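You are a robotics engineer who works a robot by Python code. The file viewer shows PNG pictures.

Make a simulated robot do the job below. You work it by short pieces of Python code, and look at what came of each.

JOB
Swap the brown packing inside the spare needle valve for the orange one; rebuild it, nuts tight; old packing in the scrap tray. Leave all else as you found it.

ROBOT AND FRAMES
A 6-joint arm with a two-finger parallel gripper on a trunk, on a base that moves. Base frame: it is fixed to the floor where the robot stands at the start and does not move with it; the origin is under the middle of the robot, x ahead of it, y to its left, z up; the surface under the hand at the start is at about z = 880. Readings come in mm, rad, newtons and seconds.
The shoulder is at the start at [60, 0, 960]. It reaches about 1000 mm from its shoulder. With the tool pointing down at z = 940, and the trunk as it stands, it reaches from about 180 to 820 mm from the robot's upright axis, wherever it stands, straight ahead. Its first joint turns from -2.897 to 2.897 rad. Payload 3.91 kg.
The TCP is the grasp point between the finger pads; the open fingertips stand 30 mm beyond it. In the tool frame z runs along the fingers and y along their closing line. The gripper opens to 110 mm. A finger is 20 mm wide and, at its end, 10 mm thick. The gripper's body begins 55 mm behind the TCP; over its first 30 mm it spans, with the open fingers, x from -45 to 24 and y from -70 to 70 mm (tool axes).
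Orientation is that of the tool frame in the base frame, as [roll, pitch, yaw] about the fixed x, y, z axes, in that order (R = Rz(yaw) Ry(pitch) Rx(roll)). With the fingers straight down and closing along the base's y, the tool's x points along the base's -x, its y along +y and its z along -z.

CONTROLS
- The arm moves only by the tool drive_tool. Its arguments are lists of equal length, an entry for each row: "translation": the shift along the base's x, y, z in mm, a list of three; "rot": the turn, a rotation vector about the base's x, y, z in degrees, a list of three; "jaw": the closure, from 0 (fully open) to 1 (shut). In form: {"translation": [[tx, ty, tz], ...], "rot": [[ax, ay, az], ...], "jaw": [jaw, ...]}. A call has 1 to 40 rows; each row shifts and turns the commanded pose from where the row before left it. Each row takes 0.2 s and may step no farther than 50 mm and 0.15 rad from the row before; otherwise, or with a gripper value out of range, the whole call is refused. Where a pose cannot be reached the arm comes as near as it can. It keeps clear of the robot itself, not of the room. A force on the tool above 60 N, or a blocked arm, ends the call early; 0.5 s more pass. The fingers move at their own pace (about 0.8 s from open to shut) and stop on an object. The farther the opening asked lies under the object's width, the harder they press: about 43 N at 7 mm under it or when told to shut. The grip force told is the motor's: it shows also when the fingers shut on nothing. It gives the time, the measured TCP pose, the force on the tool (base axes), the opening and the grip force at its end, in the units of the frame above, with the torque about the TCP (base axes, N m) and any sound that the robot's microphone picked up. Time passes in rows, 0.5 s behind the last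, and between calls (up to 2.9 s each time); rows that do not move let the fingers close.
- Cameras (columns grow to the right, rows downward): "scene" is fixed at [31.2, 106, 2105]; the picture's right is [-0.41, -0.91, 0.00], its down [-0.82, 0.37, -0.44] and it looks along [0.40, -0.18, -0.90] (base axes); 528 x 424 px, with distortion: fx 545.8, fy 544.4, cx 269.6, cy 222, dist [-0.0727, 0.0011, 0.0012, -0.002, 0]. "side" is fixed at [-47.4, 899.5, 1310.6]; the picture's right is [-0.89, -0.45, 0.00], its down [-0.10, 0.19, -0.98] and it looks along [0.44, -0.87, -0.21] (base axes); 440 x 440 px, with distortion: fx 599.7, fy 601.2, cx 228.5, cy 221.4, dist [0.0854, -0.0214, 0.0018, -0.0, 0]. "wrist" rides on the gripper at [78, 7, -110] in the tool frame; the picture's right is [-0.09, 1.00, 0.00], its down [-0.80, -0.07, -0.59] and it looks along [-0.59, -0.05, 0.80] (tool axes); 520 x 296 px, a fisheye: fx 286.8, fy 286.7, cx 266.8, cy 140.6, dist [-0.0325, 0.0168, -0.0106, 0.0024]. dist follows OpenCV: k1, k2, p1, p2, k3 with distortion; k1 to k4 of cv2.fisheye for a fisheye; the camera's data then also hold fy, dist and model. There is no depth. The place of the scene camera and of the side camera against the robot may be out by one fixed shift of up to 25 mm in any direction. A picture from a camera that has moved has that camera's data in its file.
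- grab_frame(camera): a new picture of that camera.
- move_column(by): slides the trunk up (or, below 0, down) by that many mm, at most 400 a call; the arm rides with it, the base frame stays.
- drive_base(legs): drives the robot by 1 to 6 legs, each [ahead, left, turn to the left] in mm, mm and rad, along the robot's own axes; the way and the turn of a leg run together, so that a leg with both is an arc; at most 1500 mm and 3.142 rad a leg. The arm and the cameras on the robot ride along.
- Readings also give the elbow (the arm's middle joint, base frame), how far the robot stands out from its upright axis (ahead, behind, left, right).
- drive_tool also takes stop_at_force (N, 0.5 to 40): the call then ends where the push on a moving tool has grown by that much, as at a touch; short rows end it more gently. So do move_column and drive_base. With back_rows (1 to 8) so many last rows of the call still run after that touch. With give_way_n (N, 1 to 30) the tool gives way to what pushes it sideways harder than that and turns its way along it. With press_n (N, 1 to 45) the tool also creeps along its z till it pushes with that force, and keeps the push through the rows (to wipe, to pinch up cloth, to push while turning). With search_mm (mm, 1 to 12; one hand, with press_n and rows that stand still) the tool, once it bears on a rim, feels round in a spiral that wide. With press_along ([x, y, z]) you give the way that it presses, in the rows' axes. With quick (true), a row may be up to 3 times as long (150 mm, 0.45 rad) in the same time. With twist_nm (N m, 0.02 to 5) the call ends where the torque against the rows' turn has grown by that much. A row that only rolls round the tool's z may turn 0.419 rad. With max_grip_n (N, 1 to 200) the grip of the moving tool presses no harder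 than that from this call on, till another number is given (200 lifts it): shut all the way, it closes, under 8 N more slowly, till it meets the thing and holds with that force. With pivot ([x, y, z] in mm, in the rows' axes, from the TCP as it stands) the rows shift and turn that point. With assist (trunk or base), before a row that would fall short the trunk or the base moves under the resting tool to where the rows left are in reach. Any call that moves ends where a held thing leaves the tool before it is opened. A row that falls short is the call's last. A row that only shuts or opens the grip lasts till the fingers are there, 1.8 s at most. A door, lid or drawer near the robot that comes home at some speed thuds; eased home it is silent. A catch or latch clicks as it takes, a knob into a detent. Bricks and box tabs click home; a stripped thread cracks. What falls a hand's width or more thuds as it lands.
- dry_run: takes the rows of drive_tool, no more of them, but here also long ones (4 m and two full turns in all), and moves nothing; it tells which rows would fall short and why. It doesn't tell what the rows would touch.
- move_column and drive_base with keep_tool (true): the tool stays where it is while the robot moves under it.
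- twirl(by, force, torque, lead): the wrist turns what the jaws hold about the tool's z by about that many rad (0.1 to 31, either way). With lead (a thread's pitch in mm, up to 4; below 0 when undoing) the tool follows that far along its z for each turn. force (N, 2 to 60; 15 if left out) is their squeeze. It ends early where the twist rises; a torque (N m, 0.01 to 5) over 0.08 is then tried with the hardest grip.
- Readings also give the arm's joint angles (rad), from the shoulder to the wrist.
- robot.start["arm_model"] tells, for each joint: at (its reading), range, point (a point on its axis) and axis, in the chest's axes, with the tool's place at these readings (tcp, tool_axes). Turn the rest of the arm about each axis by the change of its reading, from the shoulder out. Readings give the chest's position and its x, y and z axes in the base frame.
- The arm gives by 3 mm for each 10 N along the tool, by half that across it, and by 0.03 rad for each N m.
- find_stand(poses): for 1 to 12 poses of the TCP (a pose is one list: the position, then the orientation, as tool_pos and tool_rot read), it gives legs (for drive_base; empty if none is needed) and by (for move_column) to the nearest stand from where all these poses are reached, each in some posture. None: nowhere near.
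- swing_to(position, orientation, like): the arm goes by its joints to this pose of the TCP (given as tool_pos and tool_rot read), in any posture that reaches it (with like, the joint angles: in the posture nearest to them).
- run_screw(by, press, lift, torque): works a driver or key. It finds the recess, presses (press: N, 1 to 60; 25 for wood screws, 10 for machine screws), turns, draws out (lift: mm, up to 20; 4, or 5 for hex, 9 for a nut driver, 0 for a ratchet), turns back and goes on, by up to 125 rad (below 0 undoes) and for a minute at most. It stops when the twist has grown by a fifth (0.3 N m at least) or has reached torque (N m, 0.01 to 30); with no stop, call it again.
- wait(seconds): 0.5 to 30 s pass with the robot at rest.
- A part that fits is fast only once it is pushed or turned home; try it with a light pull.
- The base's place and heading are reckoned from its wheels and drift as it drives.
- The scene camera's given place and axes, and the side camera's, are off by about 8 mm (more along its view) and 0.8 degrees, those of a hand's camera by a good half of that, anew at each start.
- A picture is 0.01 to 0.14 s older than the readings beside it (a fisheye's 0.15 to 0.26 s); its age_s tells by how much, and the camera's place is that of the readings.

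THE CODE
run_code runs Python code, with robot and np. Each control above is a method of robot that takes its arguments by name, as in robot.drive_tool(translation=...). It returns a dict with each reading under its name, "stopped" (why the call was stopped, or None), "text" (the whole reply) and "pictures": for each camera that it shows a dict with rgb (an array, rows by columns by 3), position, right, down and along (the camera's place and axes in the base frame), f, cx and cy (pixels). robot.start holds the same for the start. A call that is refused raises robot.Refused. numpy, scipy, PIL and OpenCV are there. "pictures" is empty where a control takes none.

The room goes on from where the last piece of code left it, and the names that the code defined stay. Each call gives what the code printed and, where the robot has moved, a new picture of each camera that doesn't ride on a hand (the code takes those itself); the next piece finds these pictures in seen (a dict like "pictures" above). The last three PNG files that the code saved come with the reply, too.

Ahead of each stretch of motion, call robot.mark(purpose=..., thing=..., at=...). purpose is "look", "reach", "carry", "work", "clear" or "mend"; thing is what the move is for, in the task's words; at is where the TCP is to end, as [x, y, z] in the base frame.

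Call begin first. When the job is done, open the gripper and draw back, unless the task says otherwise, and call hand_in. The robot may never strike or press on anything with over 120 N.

Request:
begin()

```text
The code runs in /workdir/runs/start0.
t: 0.0
tool_pos: [342.9, -272.6, 1177.6]
tool_rot: [-3.141, 0.002, -3.14]
contact_force: [0.2, 0.1, -0.2]
torque: [0.03, 0.0, 0.03]
finger_gap: 109.8
finger_force: 0.0
joint angles: [0.6, 0.171, 0.0, 1.286, 0.0, 1.686, -0.6]
elbow: [83.3, -13.2, 1391.9]
trunk travel left (down, up): [-375.0, 165.0]
robot x, y, heading: [-1.3, 1.0, -0.002]
stands out: [428.0, 280.0, 280.0, 343.0]
chest position: [0.1, -1.0, 959.7]
chest axes: [[1.0, 0.0, -0.0002], [0.0, 1.0, 0.0006], [0.0002, -0.0006, 1.0]]
at 0 s; pictures: scene, side
```

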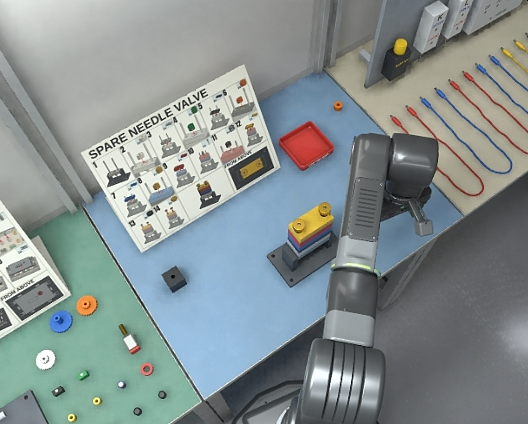

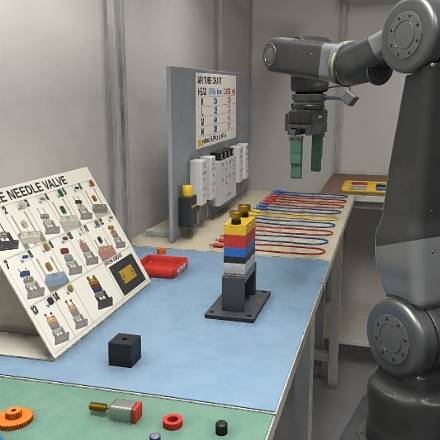

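```python
import cv2, numpy as np
from PIL import Image
print(robot.start.keys())
print(robot.start['arm_model'])
for k,v in robot.start['pictures'].items():
    print(k,{a:b for a,b in v.items() if a!='rgb'})
def save(img,name,scale=1,crop=None):
    if crop is not None:
        x0,y0,x1,y1=crop
        img=img[y0:y1,x0:x1]
    im=Image.fromarray(img)
    if scale!=1: im=im.resize((int(im.width*scale),int(im.height*scale)),Image.LANCZOS)
    im.save(name)
S0=robot.start['pictures']['scene']; D0=robot.start['pictures']['side']
r=robot.grab_frame(camera='wrist')
print(r.keys())
W0=r['pictures']['wrist']
print({a:b for a,b in W0.items() if a!='rgb'})
save(S0['rgb'],'a.png',5,(70,55,290,260))
save(D0['rgb'],'b.png',4,(0,150,290,400))
save(W0['rgb'],'c.png',2)
```

```text
dict_keys(['stopped', 'text', 't', 'tool_pos', 'tool_rot', 'contact_force', 'torque', 'finger_gap', 'finger_force', 'joint angles', 'elbow', 'trunk travel left (down, up)', 'robot x, y, heading', 'stands out', 'chest position', 'chest axes', 'pictures', 'arm_model'])
{'at': [0.60039, 0.17087, 0.0, 1.28543, -0.00017, 1.68512, -0.60039], 'range': [[-2.86234, 2.86234], [-1.46608, 2.05949], [0.0, 0.0], [0.03491, 2.6529], [-2.86234, 2.86234], [-2.00713, 2.00713], [-3.00197, 3.00197]], 'point': [[59.8, 0.5, -179.9], [59.8, 0.6, 0.1], [77.8, -11.7, 127.3], [79.4, -12.6, 432.4], [178.5, -80.5, 395.9], [342.4, -271.6, 424.0], [342.4, -271.7, 354.0]], 'axis': [[0.0002, -0.0006, -1.0], [0.565, 0.8251, -0.0004], [0.0, 0.0, 0.0], [0.565, 0.8251, -0.0004], [0.8197, -0.5612, 0.1147], [0.565, 0.8251, -0.0005], [0.0002, -0.0007, -1.0]], 'slides': [False, False, False, False, False, False, False], 'tcp': [342.4, -271.8, 219.0], 'tool_axes': [[-1.0, 0.0, -0.0002], [0.0, 1.0, -0.0007], [0.0002, -0.0007, -1.0]]}
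scene {'position': array([  31.2,  106. , 2105. ]), 'right': array([-0.4074, -0.9133,  0.    ]), 'down': array([-0.8208,  0.3662, -0.4384]), 'along': array([ 0.4003, -0.1786, -0.8988]), 'f': 545.8, 'cx': 269.6, 'cy': 222.0, 'fy': 544.4, 'dist': array([-0.0727,  0.0011,  0.0012, -0.002 ,  0.    ]), 'model': 'radial', 'age_s': 0.034}
wrist {'position': array([ 264.5, -265.3, 1289.4]), 'right': array([0.0879, 0.9961, 0.001 ]), 'down': array([ 0.8008, -0.0713,  0.5946]), 'along': array([ 0.5924, -0.0515, -0.8041]), 'f': 286.8, 'cx': 266.8, 'cy': 140.6, 'fy': 286.7, 'dist': array([-0.0325,  0.0168, -0.0106,  0.0024]), 'model': 'fisheye', 'age_s': 0.192}
side {'position': array([ -47.4,  899.5, 1310.6]), 'right': array([-0.8947, -0.4467,  0.    ]), 'down': array([-0.0958,  0.1918, -0.9767]), 'along': array([ 0.4363, -0.8739, -0.2144]), 'f': 599.7, 'cx': 228.5, 'cy': 221.4, 'fy': 601.2, 'dist': array([ 0.0854, -0.0214,  0.0018, -0.    ,  0.    ]), 'model': 'radial', 'age_s': 0.051}
dict_keys(['stopped', 'text', 'taken', 'pictures'])
{'position': array([ 264.5, -265.3, 1289.4]), 'right': array([0.0879, 0.9961, 0.001 ]), 'down': array([ 0.8008, -0.0713,  0.5946]), 'along': array([ 0.5924, -0.0515, -0.8041]), 'f': 286.8, 'cx': 266.8, 'cy': 140.6, 'fy': 286.7, 'dist': array([-0.0325,  0.0168, -0.0106,  0.0024]), 'model': 'fisheye', 'age_s': 0.192}
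at 0 s; pictures: a.png, b.png, c.png
```

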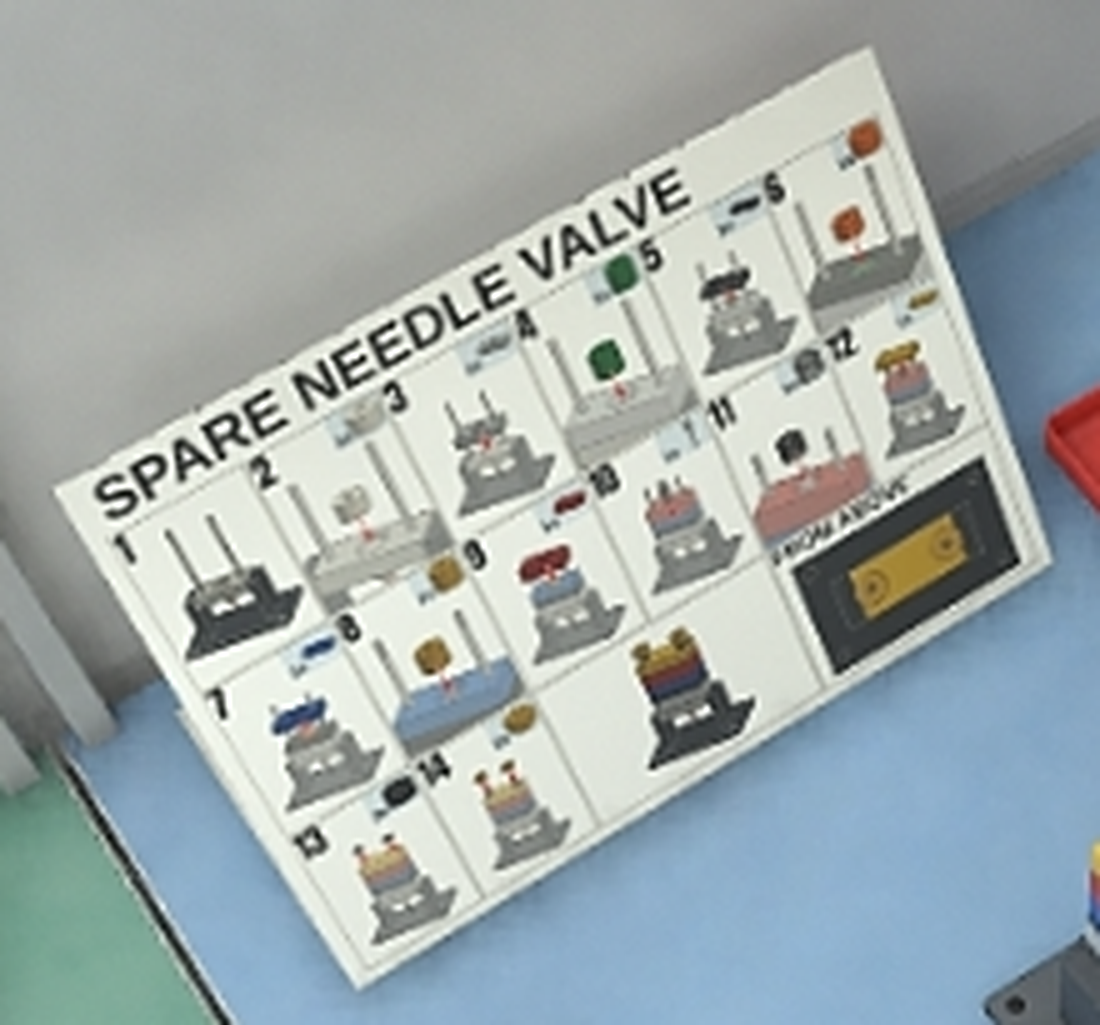

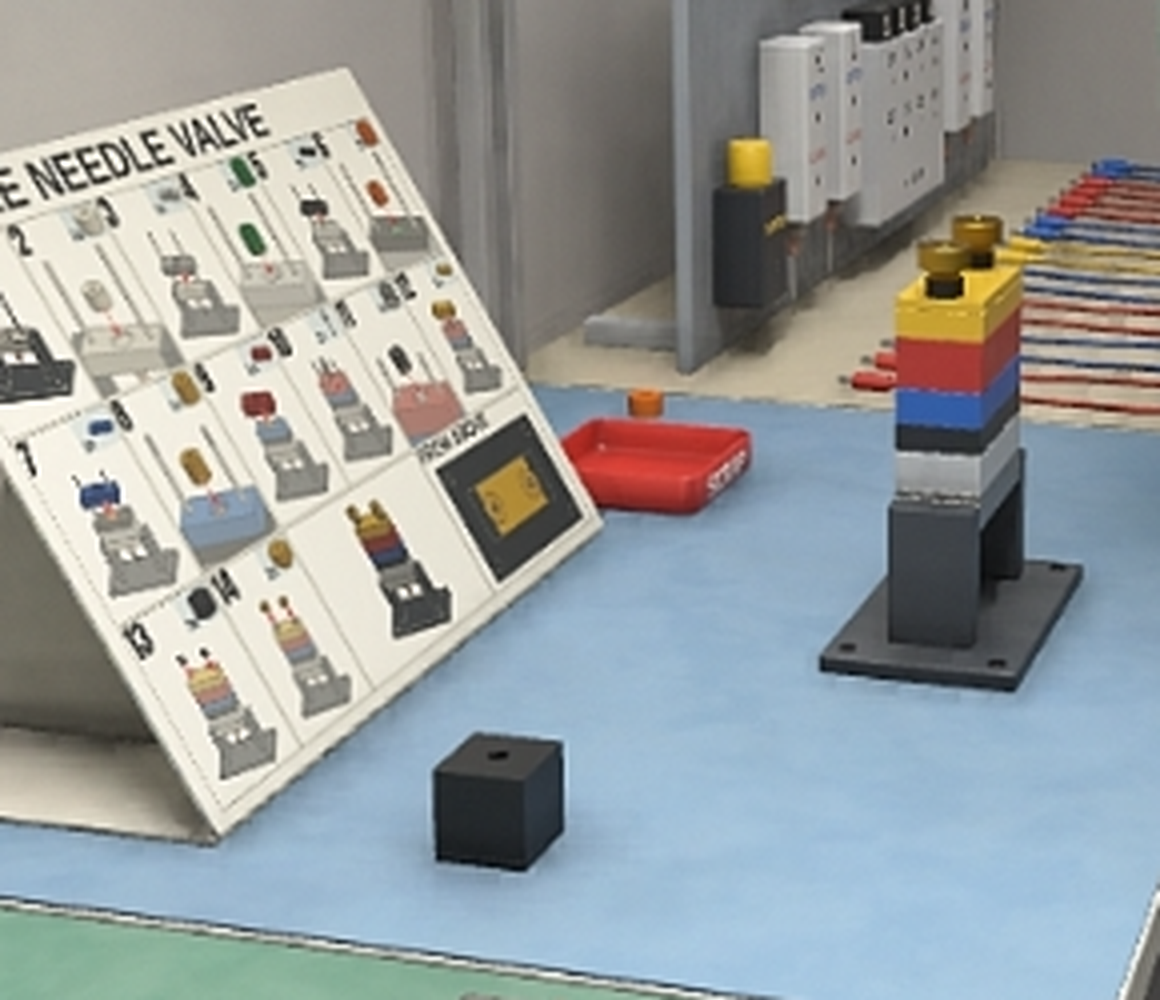

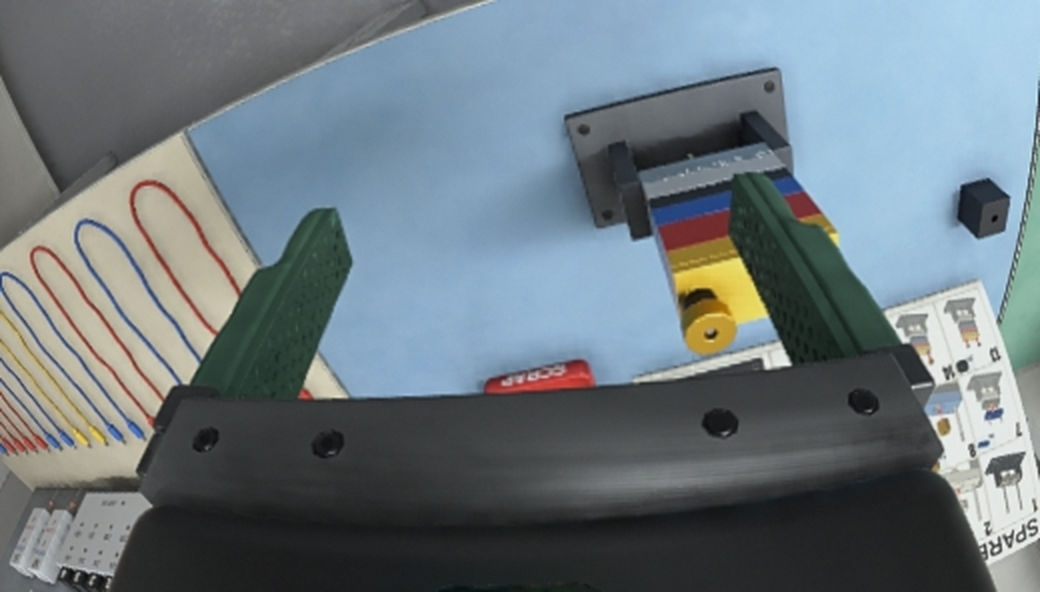

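```python
def avg(cam,n=12):
    ims=[];p=None
    for i in range(n):
        p=robot.grab_frame(camera=cam)['pictures'][cam]
        ims.append(p['rgb'].astype(np.float32))
    q=dict(p); q['f32']=np.mean(ims,0); q['rgb']=np.clip(q['f32']+.5,0,255).astype(np.uint8); q['std']=np.std(ims,0).mean()
    return q
SA=avg('scene');DA=avg('side');WA=avg('wrist')
print(SA['std'],DA['std'],WA['std'])
def K_(p): return np.array([[p['f'],0,p['cx']],[0,p['fy'],p['cy']],[0,0,1.]])
def Rc(p): return np.array([p['right'],p['down'],p['along']],float)
def ray(p,uv):
    uv=np.array(uv,float).reshape(-1,1,2)
    if p['model']=='fisheye': n=cv2.fisheye.undistortPoints(uv,K_(p),np.array(p['dist'],float))
    else: n=cv2.undistortPoints(uv,K_(p),np.array(p['dist'],float))
    n=n.reshape(-1,2); d=np.c_[n,np.ones(len(n))]@Rc(p)
    return d/np.linalg.norm(d,axis=1,keepdims=True)
def proj(p,X):
    X=np.array(X,float).reshape(-1,3); c=(X-p['position'])@Rc(p).T
    if p['model']=='fisheye':
        r=np.hypot(c[:,0],c[:,1]); th=np.arctan2(r,c[:,2]); k=p['dist']
        td=th*(1+k[0]*th**2+k[1]*th**4+k[2]*th**6+k[3]*th**8); s=td/np.maximum(r,1e-9)
        return np.c_[p['f']*c[:,0]*s+p['cx'],p['fy']*c[:,1]*s+p['cy']]
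    x=c[:,0]/c[:,2];y=c[:,1]/c[:,2];k1,k2,p1,p2,k3=p['dist'];r2=x*x+y*y;g=1+k1*r2+k2*r2**2+k3*r2**3
    xd=x*g+2*p1*x*y+p2*(r2+2*x*x); yd=y*g+p1*(r2+2*y*y)+2*p2*x*y
    return np.c_[p['f']*xd+p['cx'],p['fy']*yd+p['cy']]
def onz(p,uv,z):
    d=ray(p,uv); t=(z-p['position'][2])/d[:,2]; return p['position']+d*t[:,None]
def tri(obs):
    A=np.zeros((3,3));b=np.zeros(3)
    for p,uv in obs:
        d=ray(p,uv)[0];M=np.eye(3)-np.outer(d,d);A+=M;b+=M@p['position']
    X=np.linalg.solve(A,b); return X,[np.round(proj(p,X)[0]-uv,1) for p,uv in obs]
src=np.float32([[70+55/5,55+487/5],[70+870/5,55+45/5],[70+1053/5,55+562/5],[70+358/5,55+990/5]])-0.5
dst=np.float32([[0,0],[1500,0],[1500,1050],[0,1050]])
H=cv2.getPerspectiveTransform(src,dst)
o=cv2.warpPerspective(SA['f32'],H,(1500,1050),flags=cv2.INTER_LANCZOS4)
o=o+0.8*(o-cv2.GaussianBlur(o,(0,0),6))
save(np.clip(o,0,255).astype(np.uint8),'a.png')
save(DA['rgb'],'b.png',8,(190,190,290,330))
save(SA['rgb'],'c.png',8,(255,185,350,295))
```

```text
0.72027934 0.7166735 6.4918423
at 0 s; pictures: a.png, b.png, c.png
```

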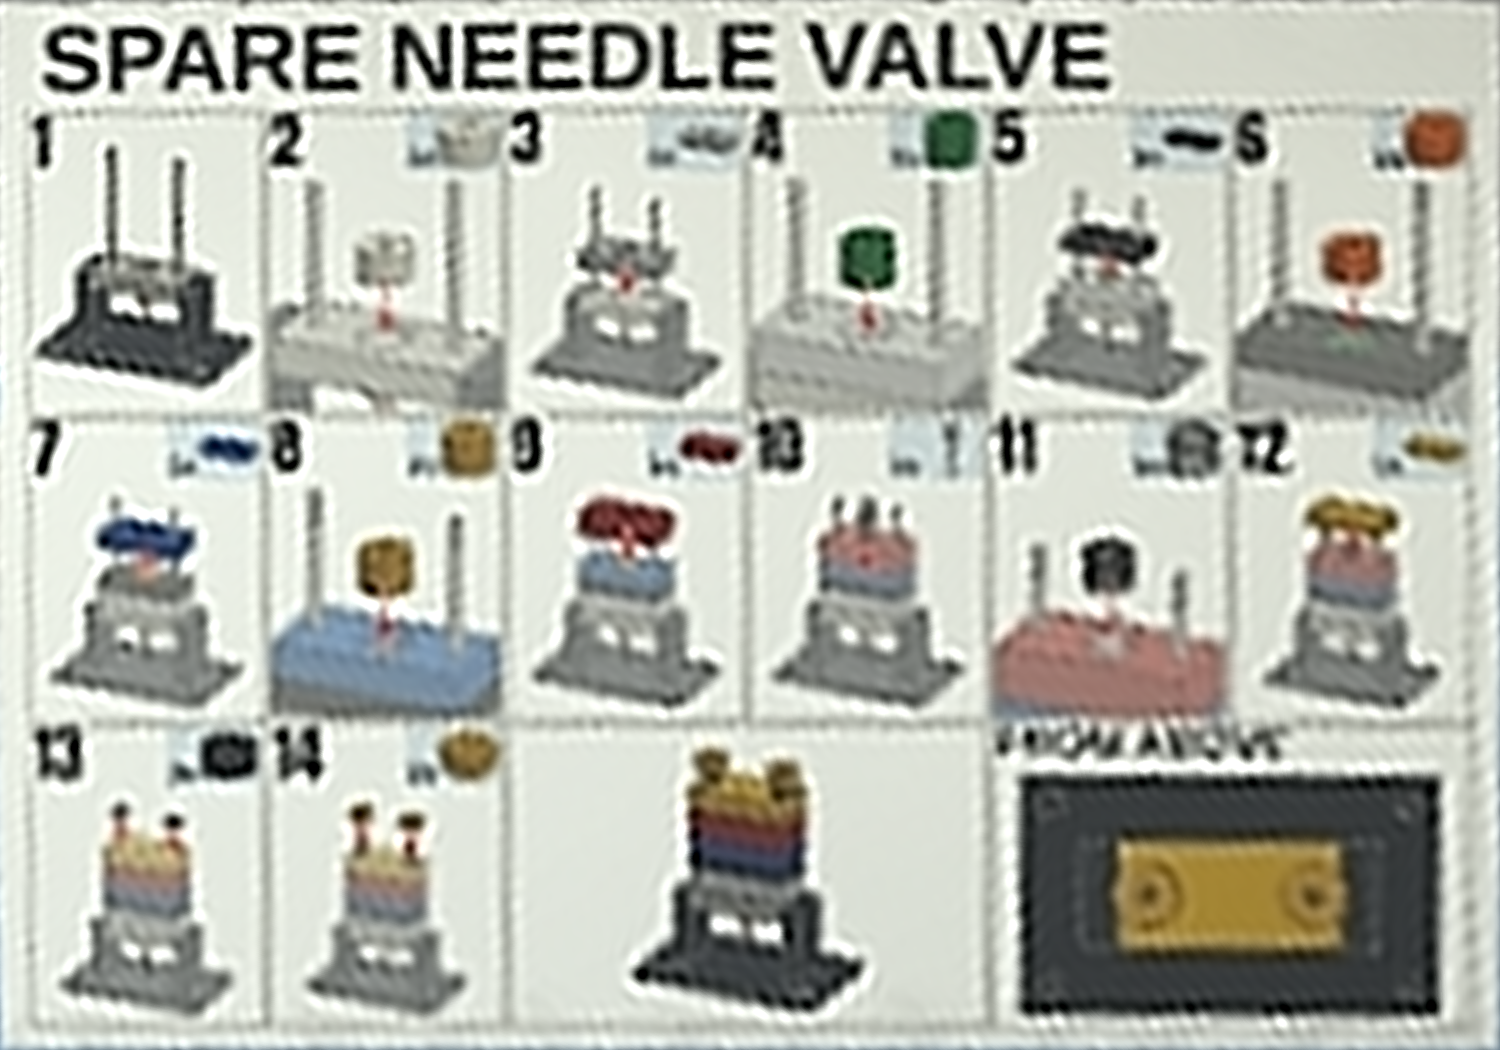

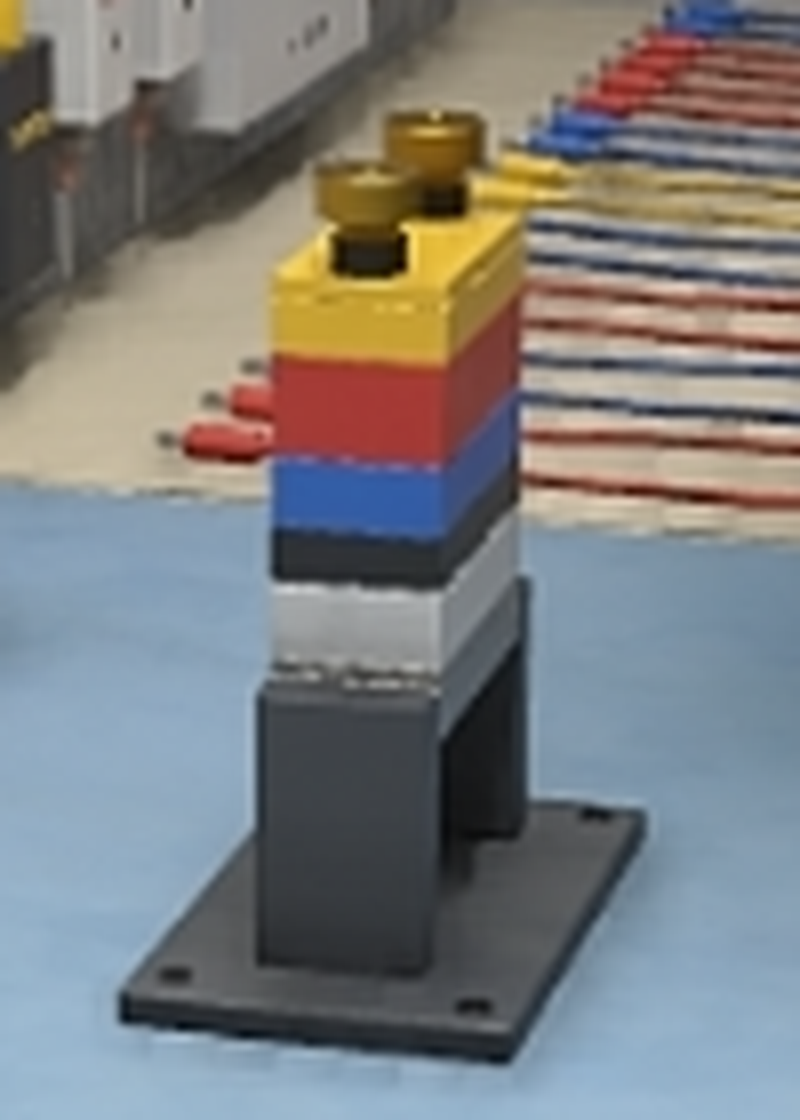

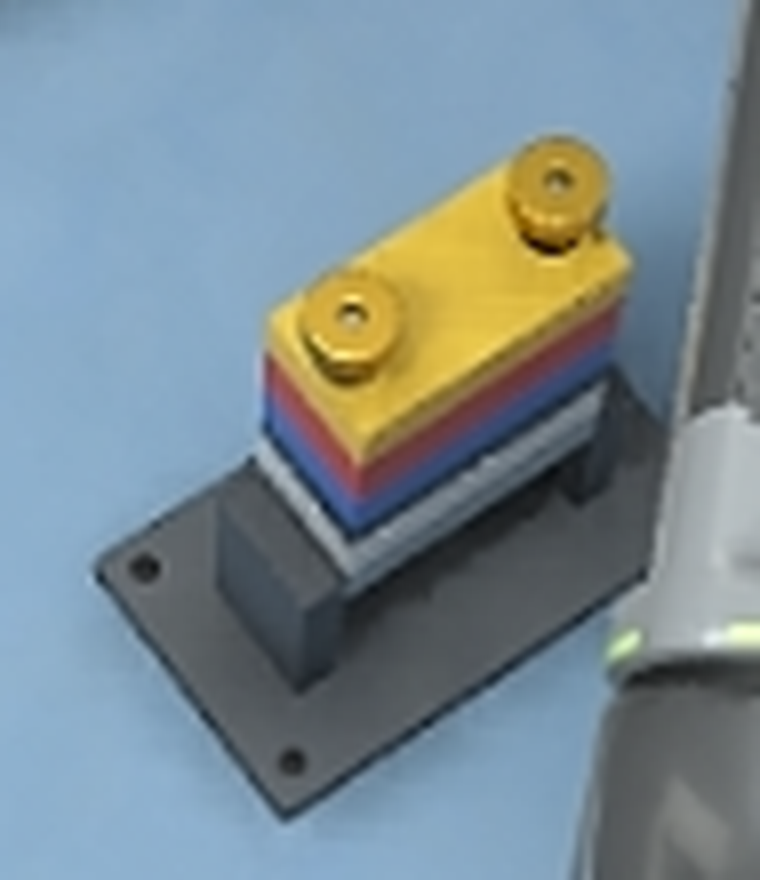

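```python
def cs(x,y,o,s): return np.array([o[0]+x/s-0.5,o[1]+y/s-0.5])
sc=lambda x,y:cs(x,y,(255,185),8); sd=lambda x,y:cs(x,y,(190,190),8); wr=lambda x,y:cs(x,y,(0,0),2)
np.set_printoptions(suppress=True,precision=2,linewidth=160)
print('nutL',tri([(SA,sc(352,315)),(DA,sd(367,168))]))
print('nutR',tri([(SA,sc(559,183)),(DA,sd(435,118))]))
print('nutR3',tri([(SA,sc(559,183)),(DA,sd(435,118)),(WA,wr(711,334))]))
print('h far L',tri([(SA,sc(146,568)),(DA,sd(175,973))]))
print('h near L',tri([(SA,sc(292,762)),(DA,sd(474,1005))]))
print('h near L3',tri([(SA,sc(292,762)),(DA,sd(474,1005)),(WA,wr(769,87))]))
print('h near R',tri([(DA,sd(594,814)),(WA,wr(583,129))]))
print('cube',tri([(SA,[173.5,276]),(DA,cs(498,755,(0,150),4)),(WA,wr(994,218))]))
print('orange',tri([(SA,[338,105]),(DA,cs(646,395,(0,150),4))]))
print('tray',onz(SA,[[279,139],[310,121],[334,149],[303,168]],895))
print('board',onz(SA,[[141.5,252.5],[280.5,167]],880))
print('table',onz(SA,[[203,398],[464,216],[325,72],[83,205]],880))
save(WA['rgb'],'a.png',5,(260,20,520,200))
save(SA['rgb'],'b.png',8,(265,85,365,180))
save(DA['rgb'],'c.png',10,(100,235,200,375))
```

```text
nutL (array([ 461.44, -151.74, 1076.17]), [array([-0.2, -0.2]), array([0.3, 0.1])])
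nutR (array([ 474.25, -218.83, 1076.29]), [array([-0.2, -0.2]), array([0.3, 0.1])])
nutR3 (array([ 464.4 , -203.07, 1083.33]), [array([-4.5,  4.7]), array([ 1.4, -1.6]), array([-9.8,  6.8])])
h far L (array([ 493.43, -108.12,  875.15]), [array([-0.2, -0.2]), array([0.3, 0.1])])
h near L (array([ 417.94, -122.44,  874.98]), [array([-0.,  0.]), array([ 0.1, -0. ])])
h near L3 (array([ 404.46, -106.32,  888.19]), [array([-3.6,  5.7]), array([ 3. , -2.6]), array([-5.7,  7.4])])
h near R (array([ 430.39, -240.7 ,  883.33]), [array([2.7, 1.2]), array([1.3, 3.9])])
cube (array([511.57, 145.78, 920.05]), [array([-5. ,  6.7]), array([ 4.5, -4.4]), array([-5.8,  5.6])])
orange (array([ 837.72, -461.64,  879.12]), [array([-0.9, -0.9]), array([1.3, 0.4])])
tray [[ 785.71 -258.2   895.  ]
 [ 805.46 -360.04  895.  ]
 [ 697.56 -378.16  895.  ]
 [ 677.58 -277.38  895.  ]]
board [[ 628.31  181.46  880.  ]
 [ 712.44 -229.36  880.  ]]
table [[ 246.48  167.98  880.  ]
 [ 391.31 -595.49  880.  ]
 [ 955.8  -483.37  880.  ]
 [ 815.33  277.88  880.  ]]
at 0 s; pictures: a.png, b.png, c.png
```

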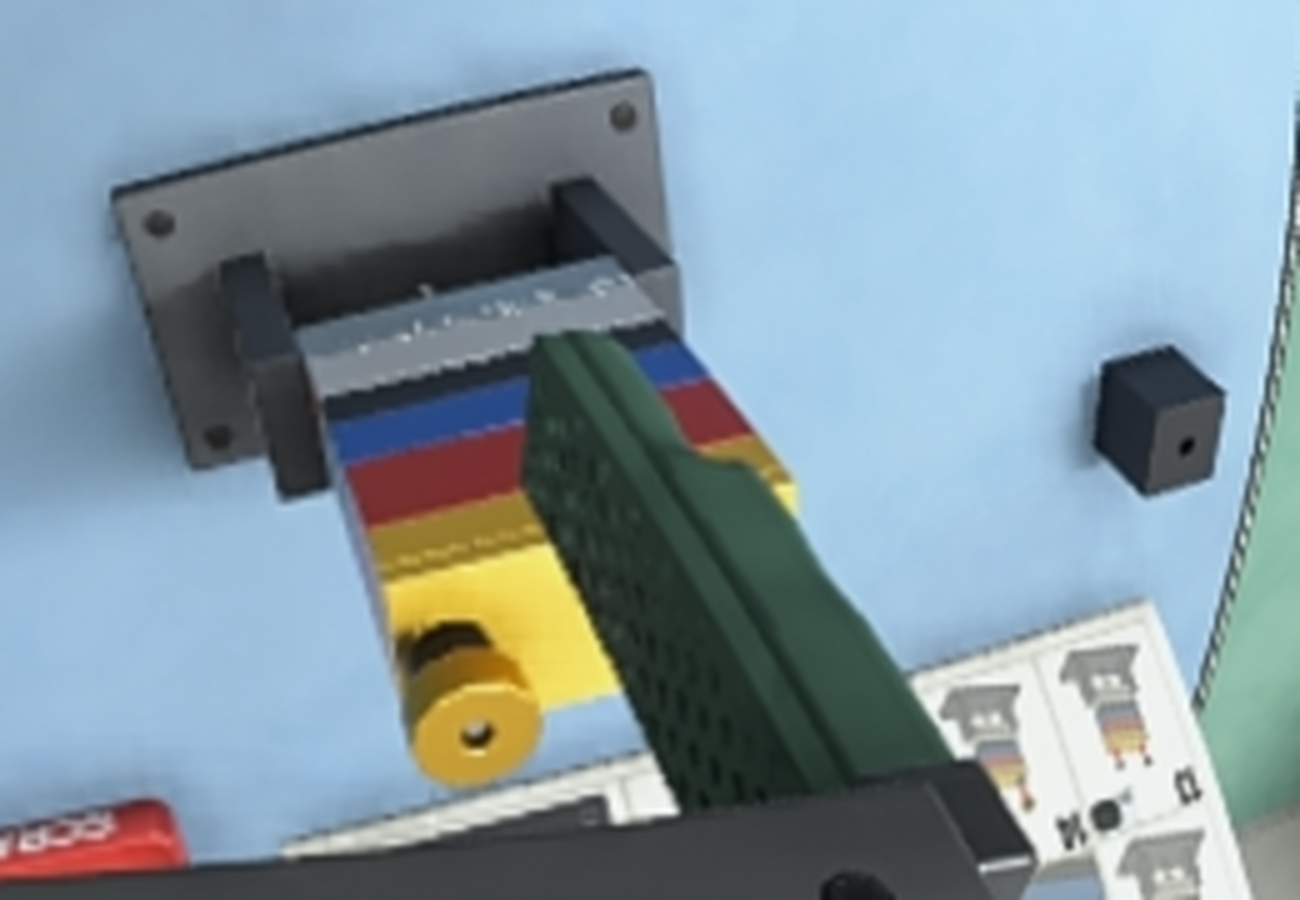

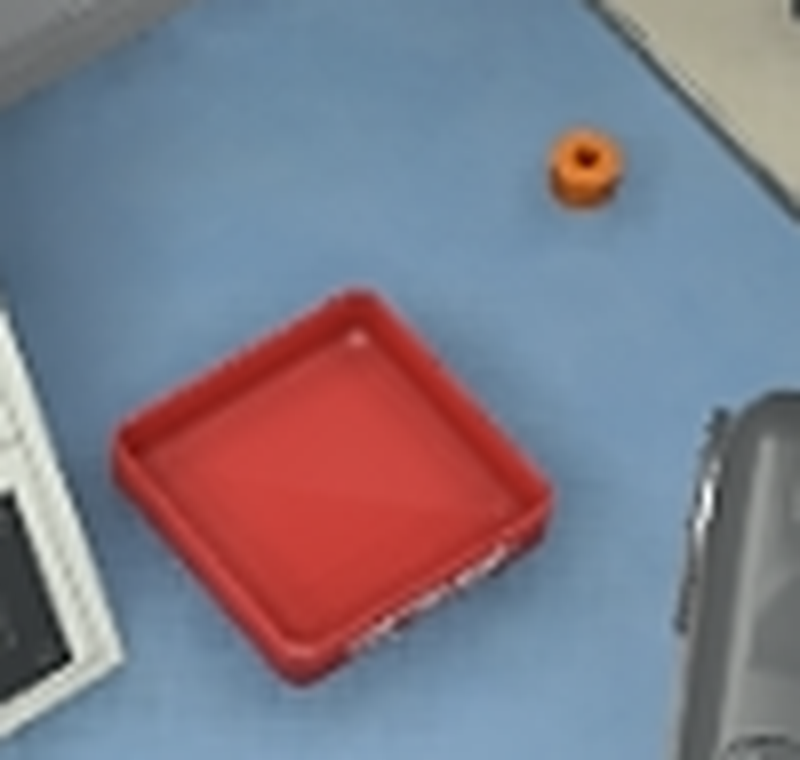

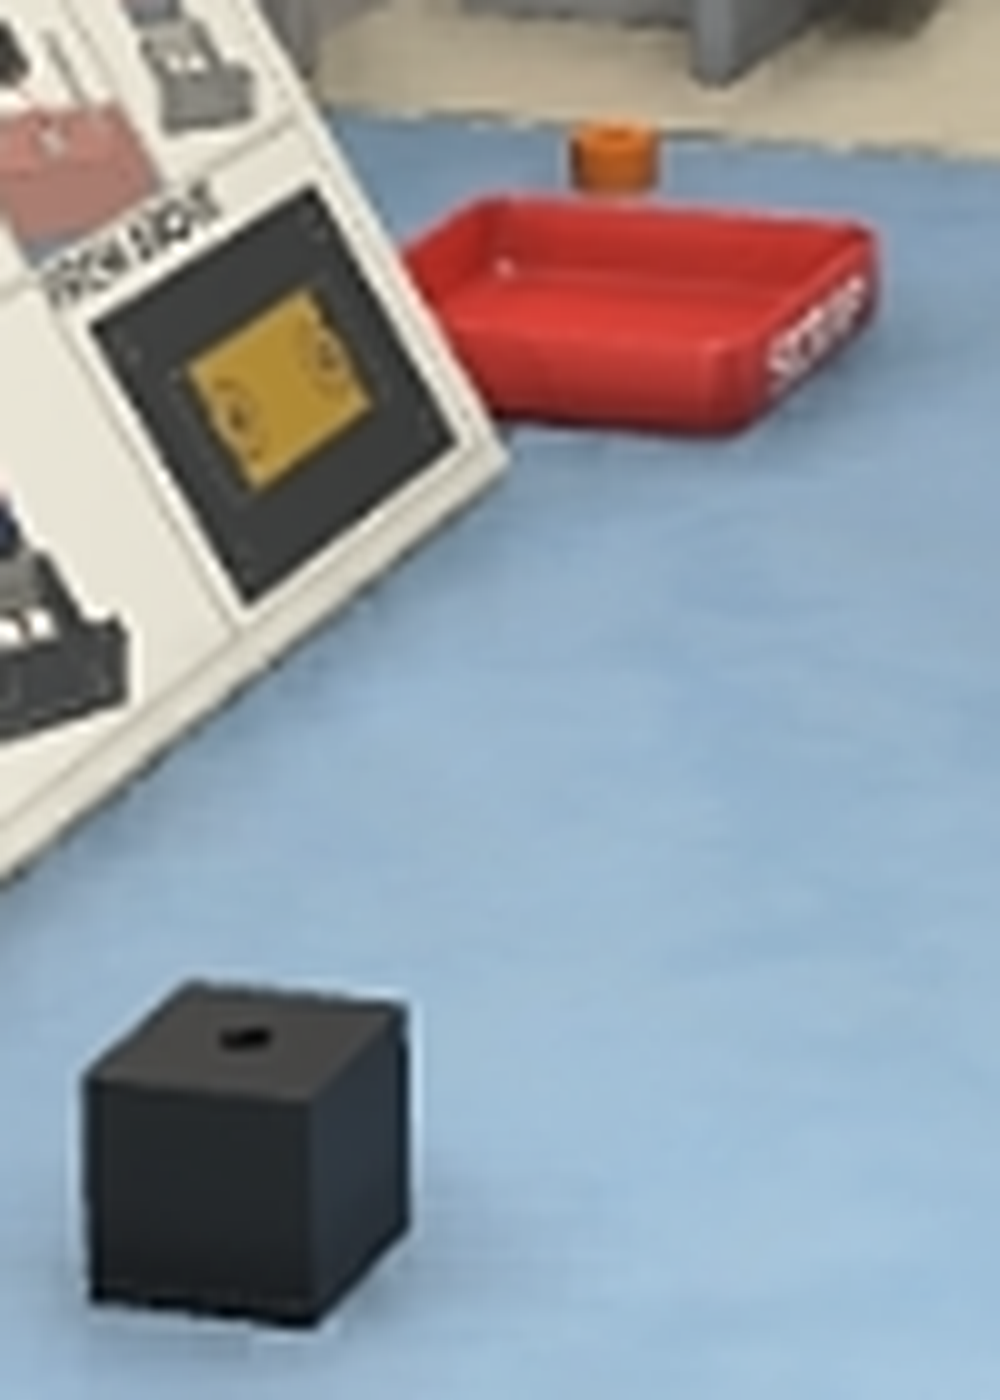

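```python
from scipy.optimize import least_squares
from scipy.spatial.transform import Rotation as Rot
w5=lambda x,y:cs(x,y,(260,20),5)
nR=tri([(SA,sc(559,183)),(DA,sd(435,118))])[0]; nL=tri([(SA,sc(352,315)),(DA,sd(367,168))])[0]
hNL=tri([(SA,sc(292,762)),(DA,sd(474,1005))])[0]; hFL=tri([(SA,sc(146,568)),(DA,sd(175,973))])[0]
cube=tri([(SA,[173.5,276]),(DA,cs(246,1038,(100,235),10))]); print(cube); cube=cube[0]
cen=(nR+nL)/2; cen[2]=875
hFR=2*cen-hNL; hNR=2*cen-hFL
print(hFR,hNR,proj(DA,hNR),sd(594,814))
P=np.array([nR,hNL,hFR,hNR,cube]); U=np.array([w5(477,733),w5(623,116),w5(217,437),w5(159,222),w5(1186,446)])
f=least_squares(lambda s:(proj(WA,P+s)-U).ravel(),[0,0,0]); print(f.x,f.fun)
sh=f.x
print('nuts',nL+sh,nR+sh,np.linalg.norm(nL-nR),np.degrees(np.arctan2(*(nL-nR)[[1,0]])))
print('holes',hNL+sh,hFL+sh,np.degrees(np.arctan2(*(hFL-hNL)[[1,0]])),'cube',cube+sh)
org=tri([(SA,cs(587,157,(265,85),8)),(DA,cs(615,132,(100,235),10))]);print(org[0]+sh,org[1])
# yellow top corners
c1=tri([(SA,sc(362,443)),(DA,sd(449,292))]);c2=tri([(SA,sc(270,317)),(DA,sd(274,275))]);c3=tri([(SA,sc(634,262)),(DA,sd(527,205))])
print(c1,c2,c3,np.linalg.norm(c1[0]-c2[0]),np.linalg.norm(c1[0]-c3[0]))
def zat(p,uv,xy):
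    d=ray(p,uv)[0]; t=np.dot(xy[:2]-p['position'][:2],d[:2])/np.dot(d[:2],d[:2]); return p['position'][2]+t*d[2]
for n,uv in [('ytop',(449,292)),('y/r',(447,366)),('r/b',(445,467)),('b/k',(444,540)),('k/g',(443,592)),('g/base',(441,680))]:
    print(n,zat(DA,sd(*uv),c1[0])+sh[2])
for n,uv,rr in [('nut top front',(367,178),-13),('nut bot front',(367,226),-13),('spacer top',(369,238),-9),('spacer bot',(369,277),-9)]:
    d=nL[:2]-DA['position'][:2]; d/=np.linalg.norm(d)
    print(n,zat(DA,sd(*uv),nL[:2]+rr*d)+sh[2])
dist=np.dot(nL-DA['position'],DA['along']); print('mm/px8',dist/600/8, 'nut',(420-316)*dist/600/8,'spacer',(408-331)*dist/600/8)
save(DA['rgb'],'a.png',8,(270,80,370,200))
save(DA['rgb'],'b.png',20,(218,198,262,245))
```

```text
(array([530.81, 130.58, 902.5 ]), [array([-0.4, -0.3]), array([0.7, 0.2])])
[ 517.75 -248.13  875.02] [ 442.26 -262.46  874.85] [[265.27 292.39]] [263.75 291.25]
[-27.48  21.42  19.32] [ 0.32  1.93 -0.67  0.4   0.41 -2.15  0.83 -3.   -2.31  2.14]
nuts [ 433.96 -130.32 1095.48] [ 446.77 -197.42 1095.61] 68.30368404670018 100.81066084294572
holes [ 390.46 -101.03  894.3 ] [465.95 -86.7  894.46] 10.744153212550025 cube [503.33 151.99 921.82]
[ 811.37 -440.81  899.97] [array([-0.8, -0.7]), array([1.1, 0.4])]
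(array([ 436.72, -145.11, 1048.81]), [array([0.1, 0.1]), array([-0.1, -0. ])]) (array([ 480.63, -138.01, 1049.9 ]), [array([-0.1, -0.1]), array([0.2, 0.1])]) (array([ 454.7 , -234.26, 1052.09]), [array([-0.1, -0.1]), array([0.3, 0.1])]) 44.49629648594325 91.0078311119789
ytop 1068.062762348983
y/r 1049.3811208776365
r/b 1023.6894773036516
b/k 1004.9825333529094
k/g 991.5862266058648
g/base 968.7829715705509
nut top front 1095.7893485587113
nut bot front 1083.7670397231043
spacer top 1079.8916553534136
spacer bot 1070.0409613048857
mm/px8 0.24811490212554968 nut 25.803949821057163 spacer 19.104847463667326
at 0 s; pictures: a.png, b.png
```

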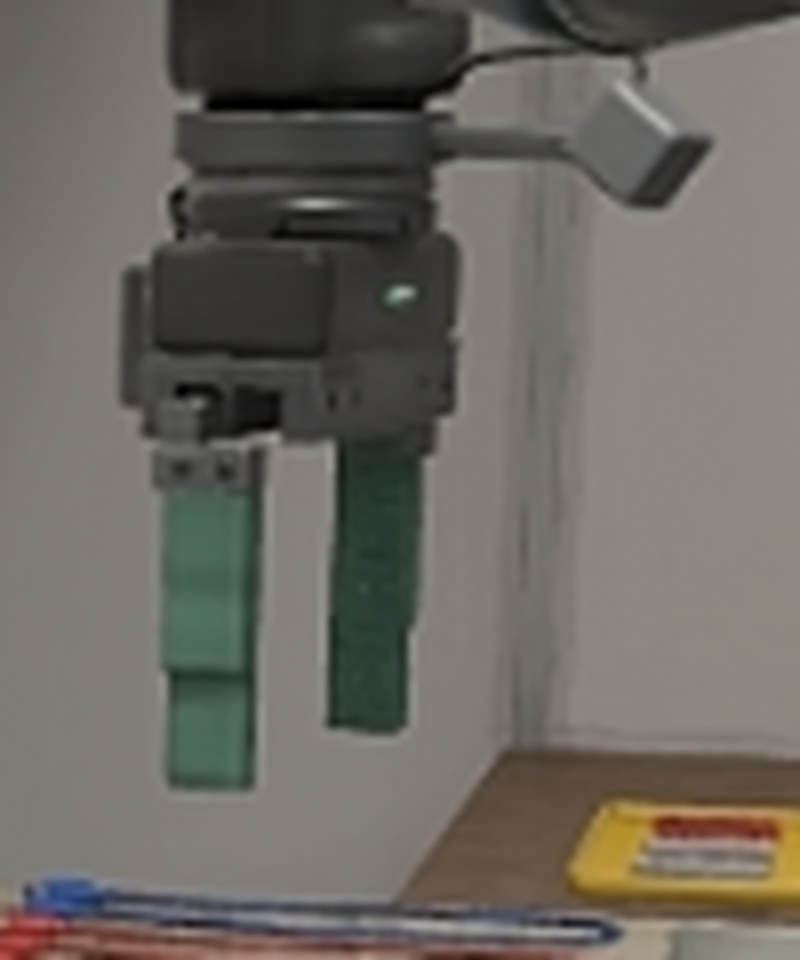

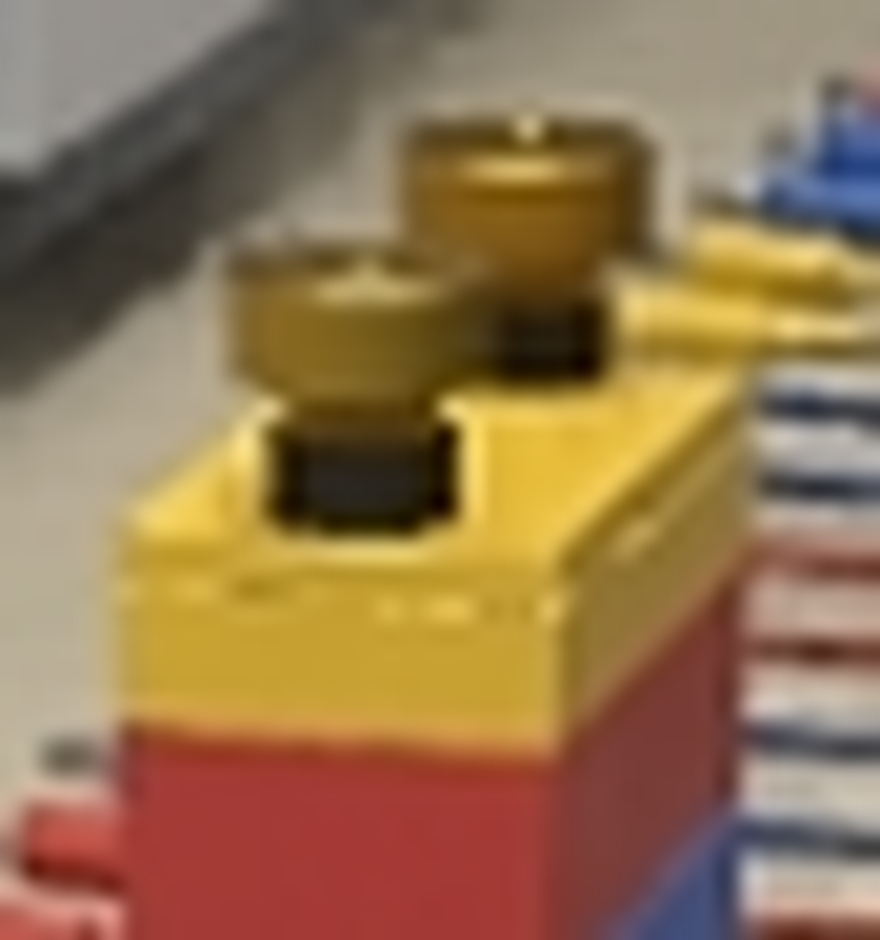

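```python
def Rtool(yawdeg): return Rot.from_euler('z',yawdeg,degrees=True)*Rot.from_matrix(np.diag([-1.,1,-1]))
def rpy(yawdeg): return list(Rtool(yawdeg).as_euler('xyz'))
poses=[[811,-441,915]+rpy(100),[811,-441,1000]+rpy(100),[440,-164,1200]+rpy(100),[503,152,1100]+rpy(100),[715,-297,930]+rpy(100),[300,100,915]+rpy(100)]
print(robot.find_stand(poses=poses))
poses2=[[840,-455,915]+rpy(100)]+poses[2:]
print(robot.find_stand(poses=poses2))
# finger check in side cam
T=np.array(robot.start['tool_pos'])
for nm,X,uv in [('near outer x+',T+[10,65,-30],(168,789)),('near outer x-',T+[-10,65,-30],(240,790)),('far inner x+',T+[10,-55,-30],(328,726)),('far inner x-',T+[-10,-55,-30],(398,732))]:
    print(nm,proj(DA,X-sh),cs(*uv,(270,80),8))
for nm,X in [('R x+',T+[-10,55,-30]),('R x-',T+[10,55,-30]),('L x+',T+[-10,-55,-30]),('L x-',T+[10,-55,-30])]:
    print(nm,proj(WA,X))
save(WA['rgb'],'a.png',8,(80,90,200,210))
save(SA['rgb'],'b.png',4,(150,250,420,424))
save(DA['rgb'],'c.png',4,(260,220,440,440))
```

```text
{'stopped': None, 'text': 'legs: [[225.0, -225.0, 0.0]]\nby: 0.0', 'legs': [[225.0, -225.0, 0.0]], 'by': 0.0, 'pictures': {}}
{'stopped': None, 'text': 'legs: [[225.0, -225.0, 0.0]]\nby: 0.0', 'legs': [[225.0, -225.0, 0.0]], 'by': 0.0, 'pictures': {}}
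near outer x+ [[288.62 182.01]] [290.5  178.12]
near outer x- [[298.   182.67]] [299.5  178.25]
far inner x+ [[308.32 174.6 ]] [310.5  170.25]
far inner x- [[317.1  175.16]] [319.25 171.  ]
R x+ [[361.84  81.98]]
R x- [[359.24 112.24]]
L x+ [[169.81  97.29]]
L x- [[178.09 125.8 ]]
at 0 s; pictures: scene, side, a.png, b.png, c.png
```

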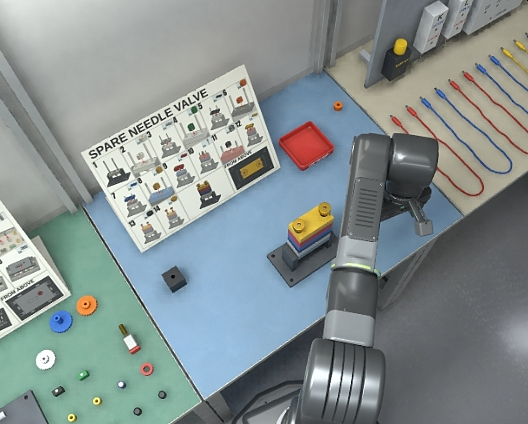

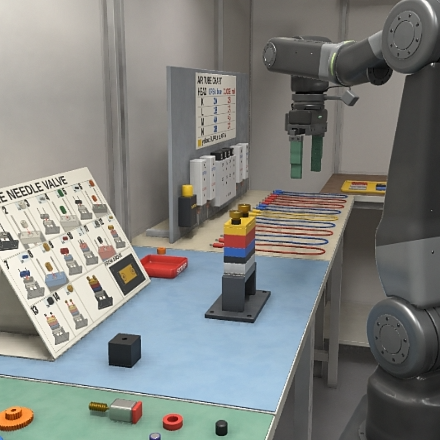

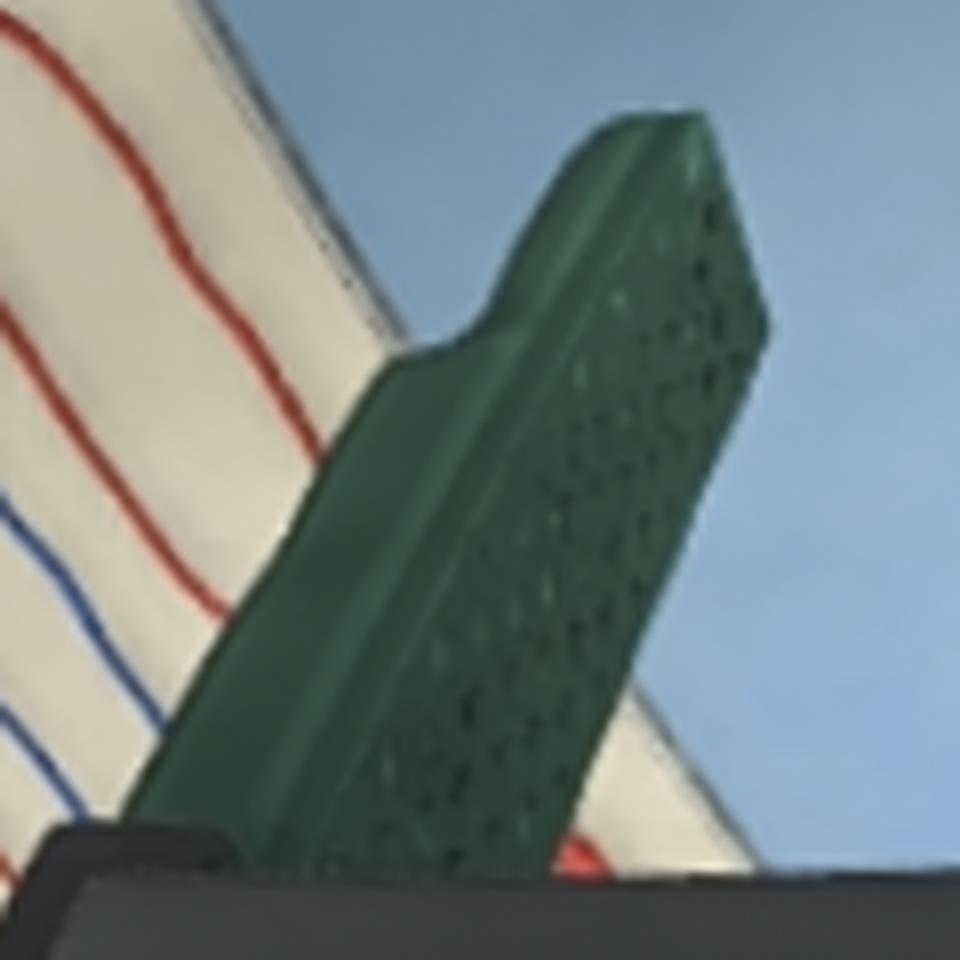

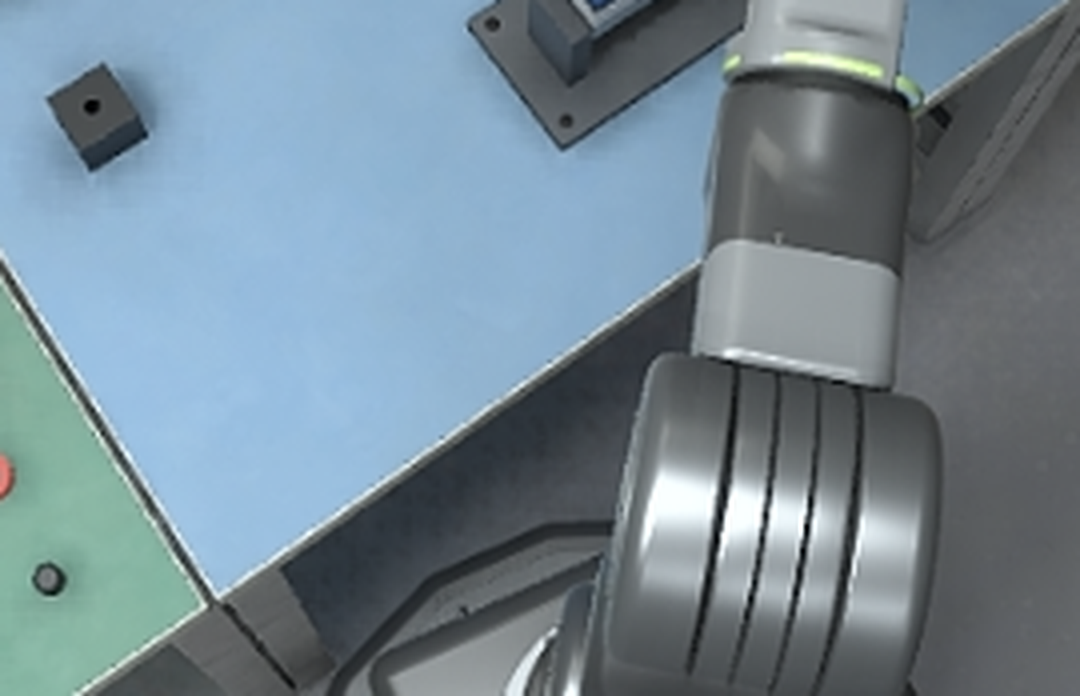

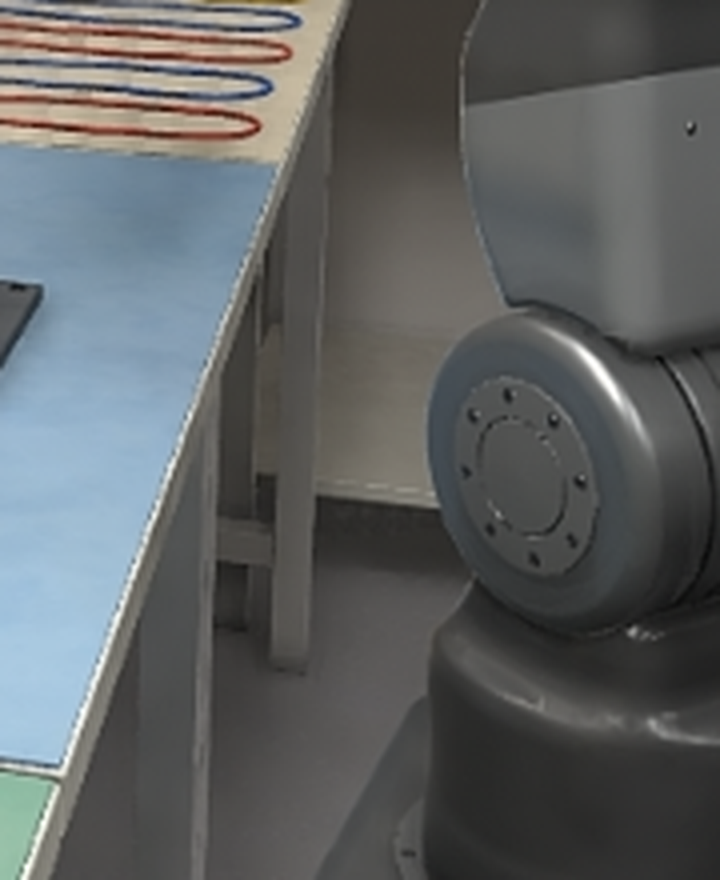

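```python
robot.mark(purpose='reach',thing='right nut of the valve',at=[447,-197,1110])
r=robot.drive_base(legs=[[65,-235,0]],keep_tool=True)
print(r['text'])
LAST=r
W1=avg('wrist',10)
print(W1['position'],W1['along'])
save(W1['rgb'],'a.png',2)
```

```text
t: 4.0
tool_pos: [342.5, -270.5, 1178.2]
tool_rot: [-3.141, 0.002, -3.138]
contact_force: [0.1, -0.1, -0.7]
torque: [0.0, 0.01, -0.03]
finger_gap: 109.8
finger_force: 0.1
joint angles: [0.197, -0.134, 0.0, 1.555, 0.0, 1.719, -0.197]
elbow: [-0.7, -135.7, 1378.1]
trunk travel left (down, up): [-375.0, 165.0]
robot x, y, heading: [43.5, -153.9, 0.004]
stands out: [351.0, 280.0, 280.0, 280.0]
chest position: [42.4, -158.2, 960.7]
chest axes: [[1.0, 0.0026, 0.0003], [-0.0026, 1.0, 0.0001], [-0.0003, -0.0001, 1.0]]
cut short: leg 1
[ 263.1 -263.8 1289.1] [ 0.59 -0.05 -0.8 ]
at 4 s; pictures: scene, side, a.png
```

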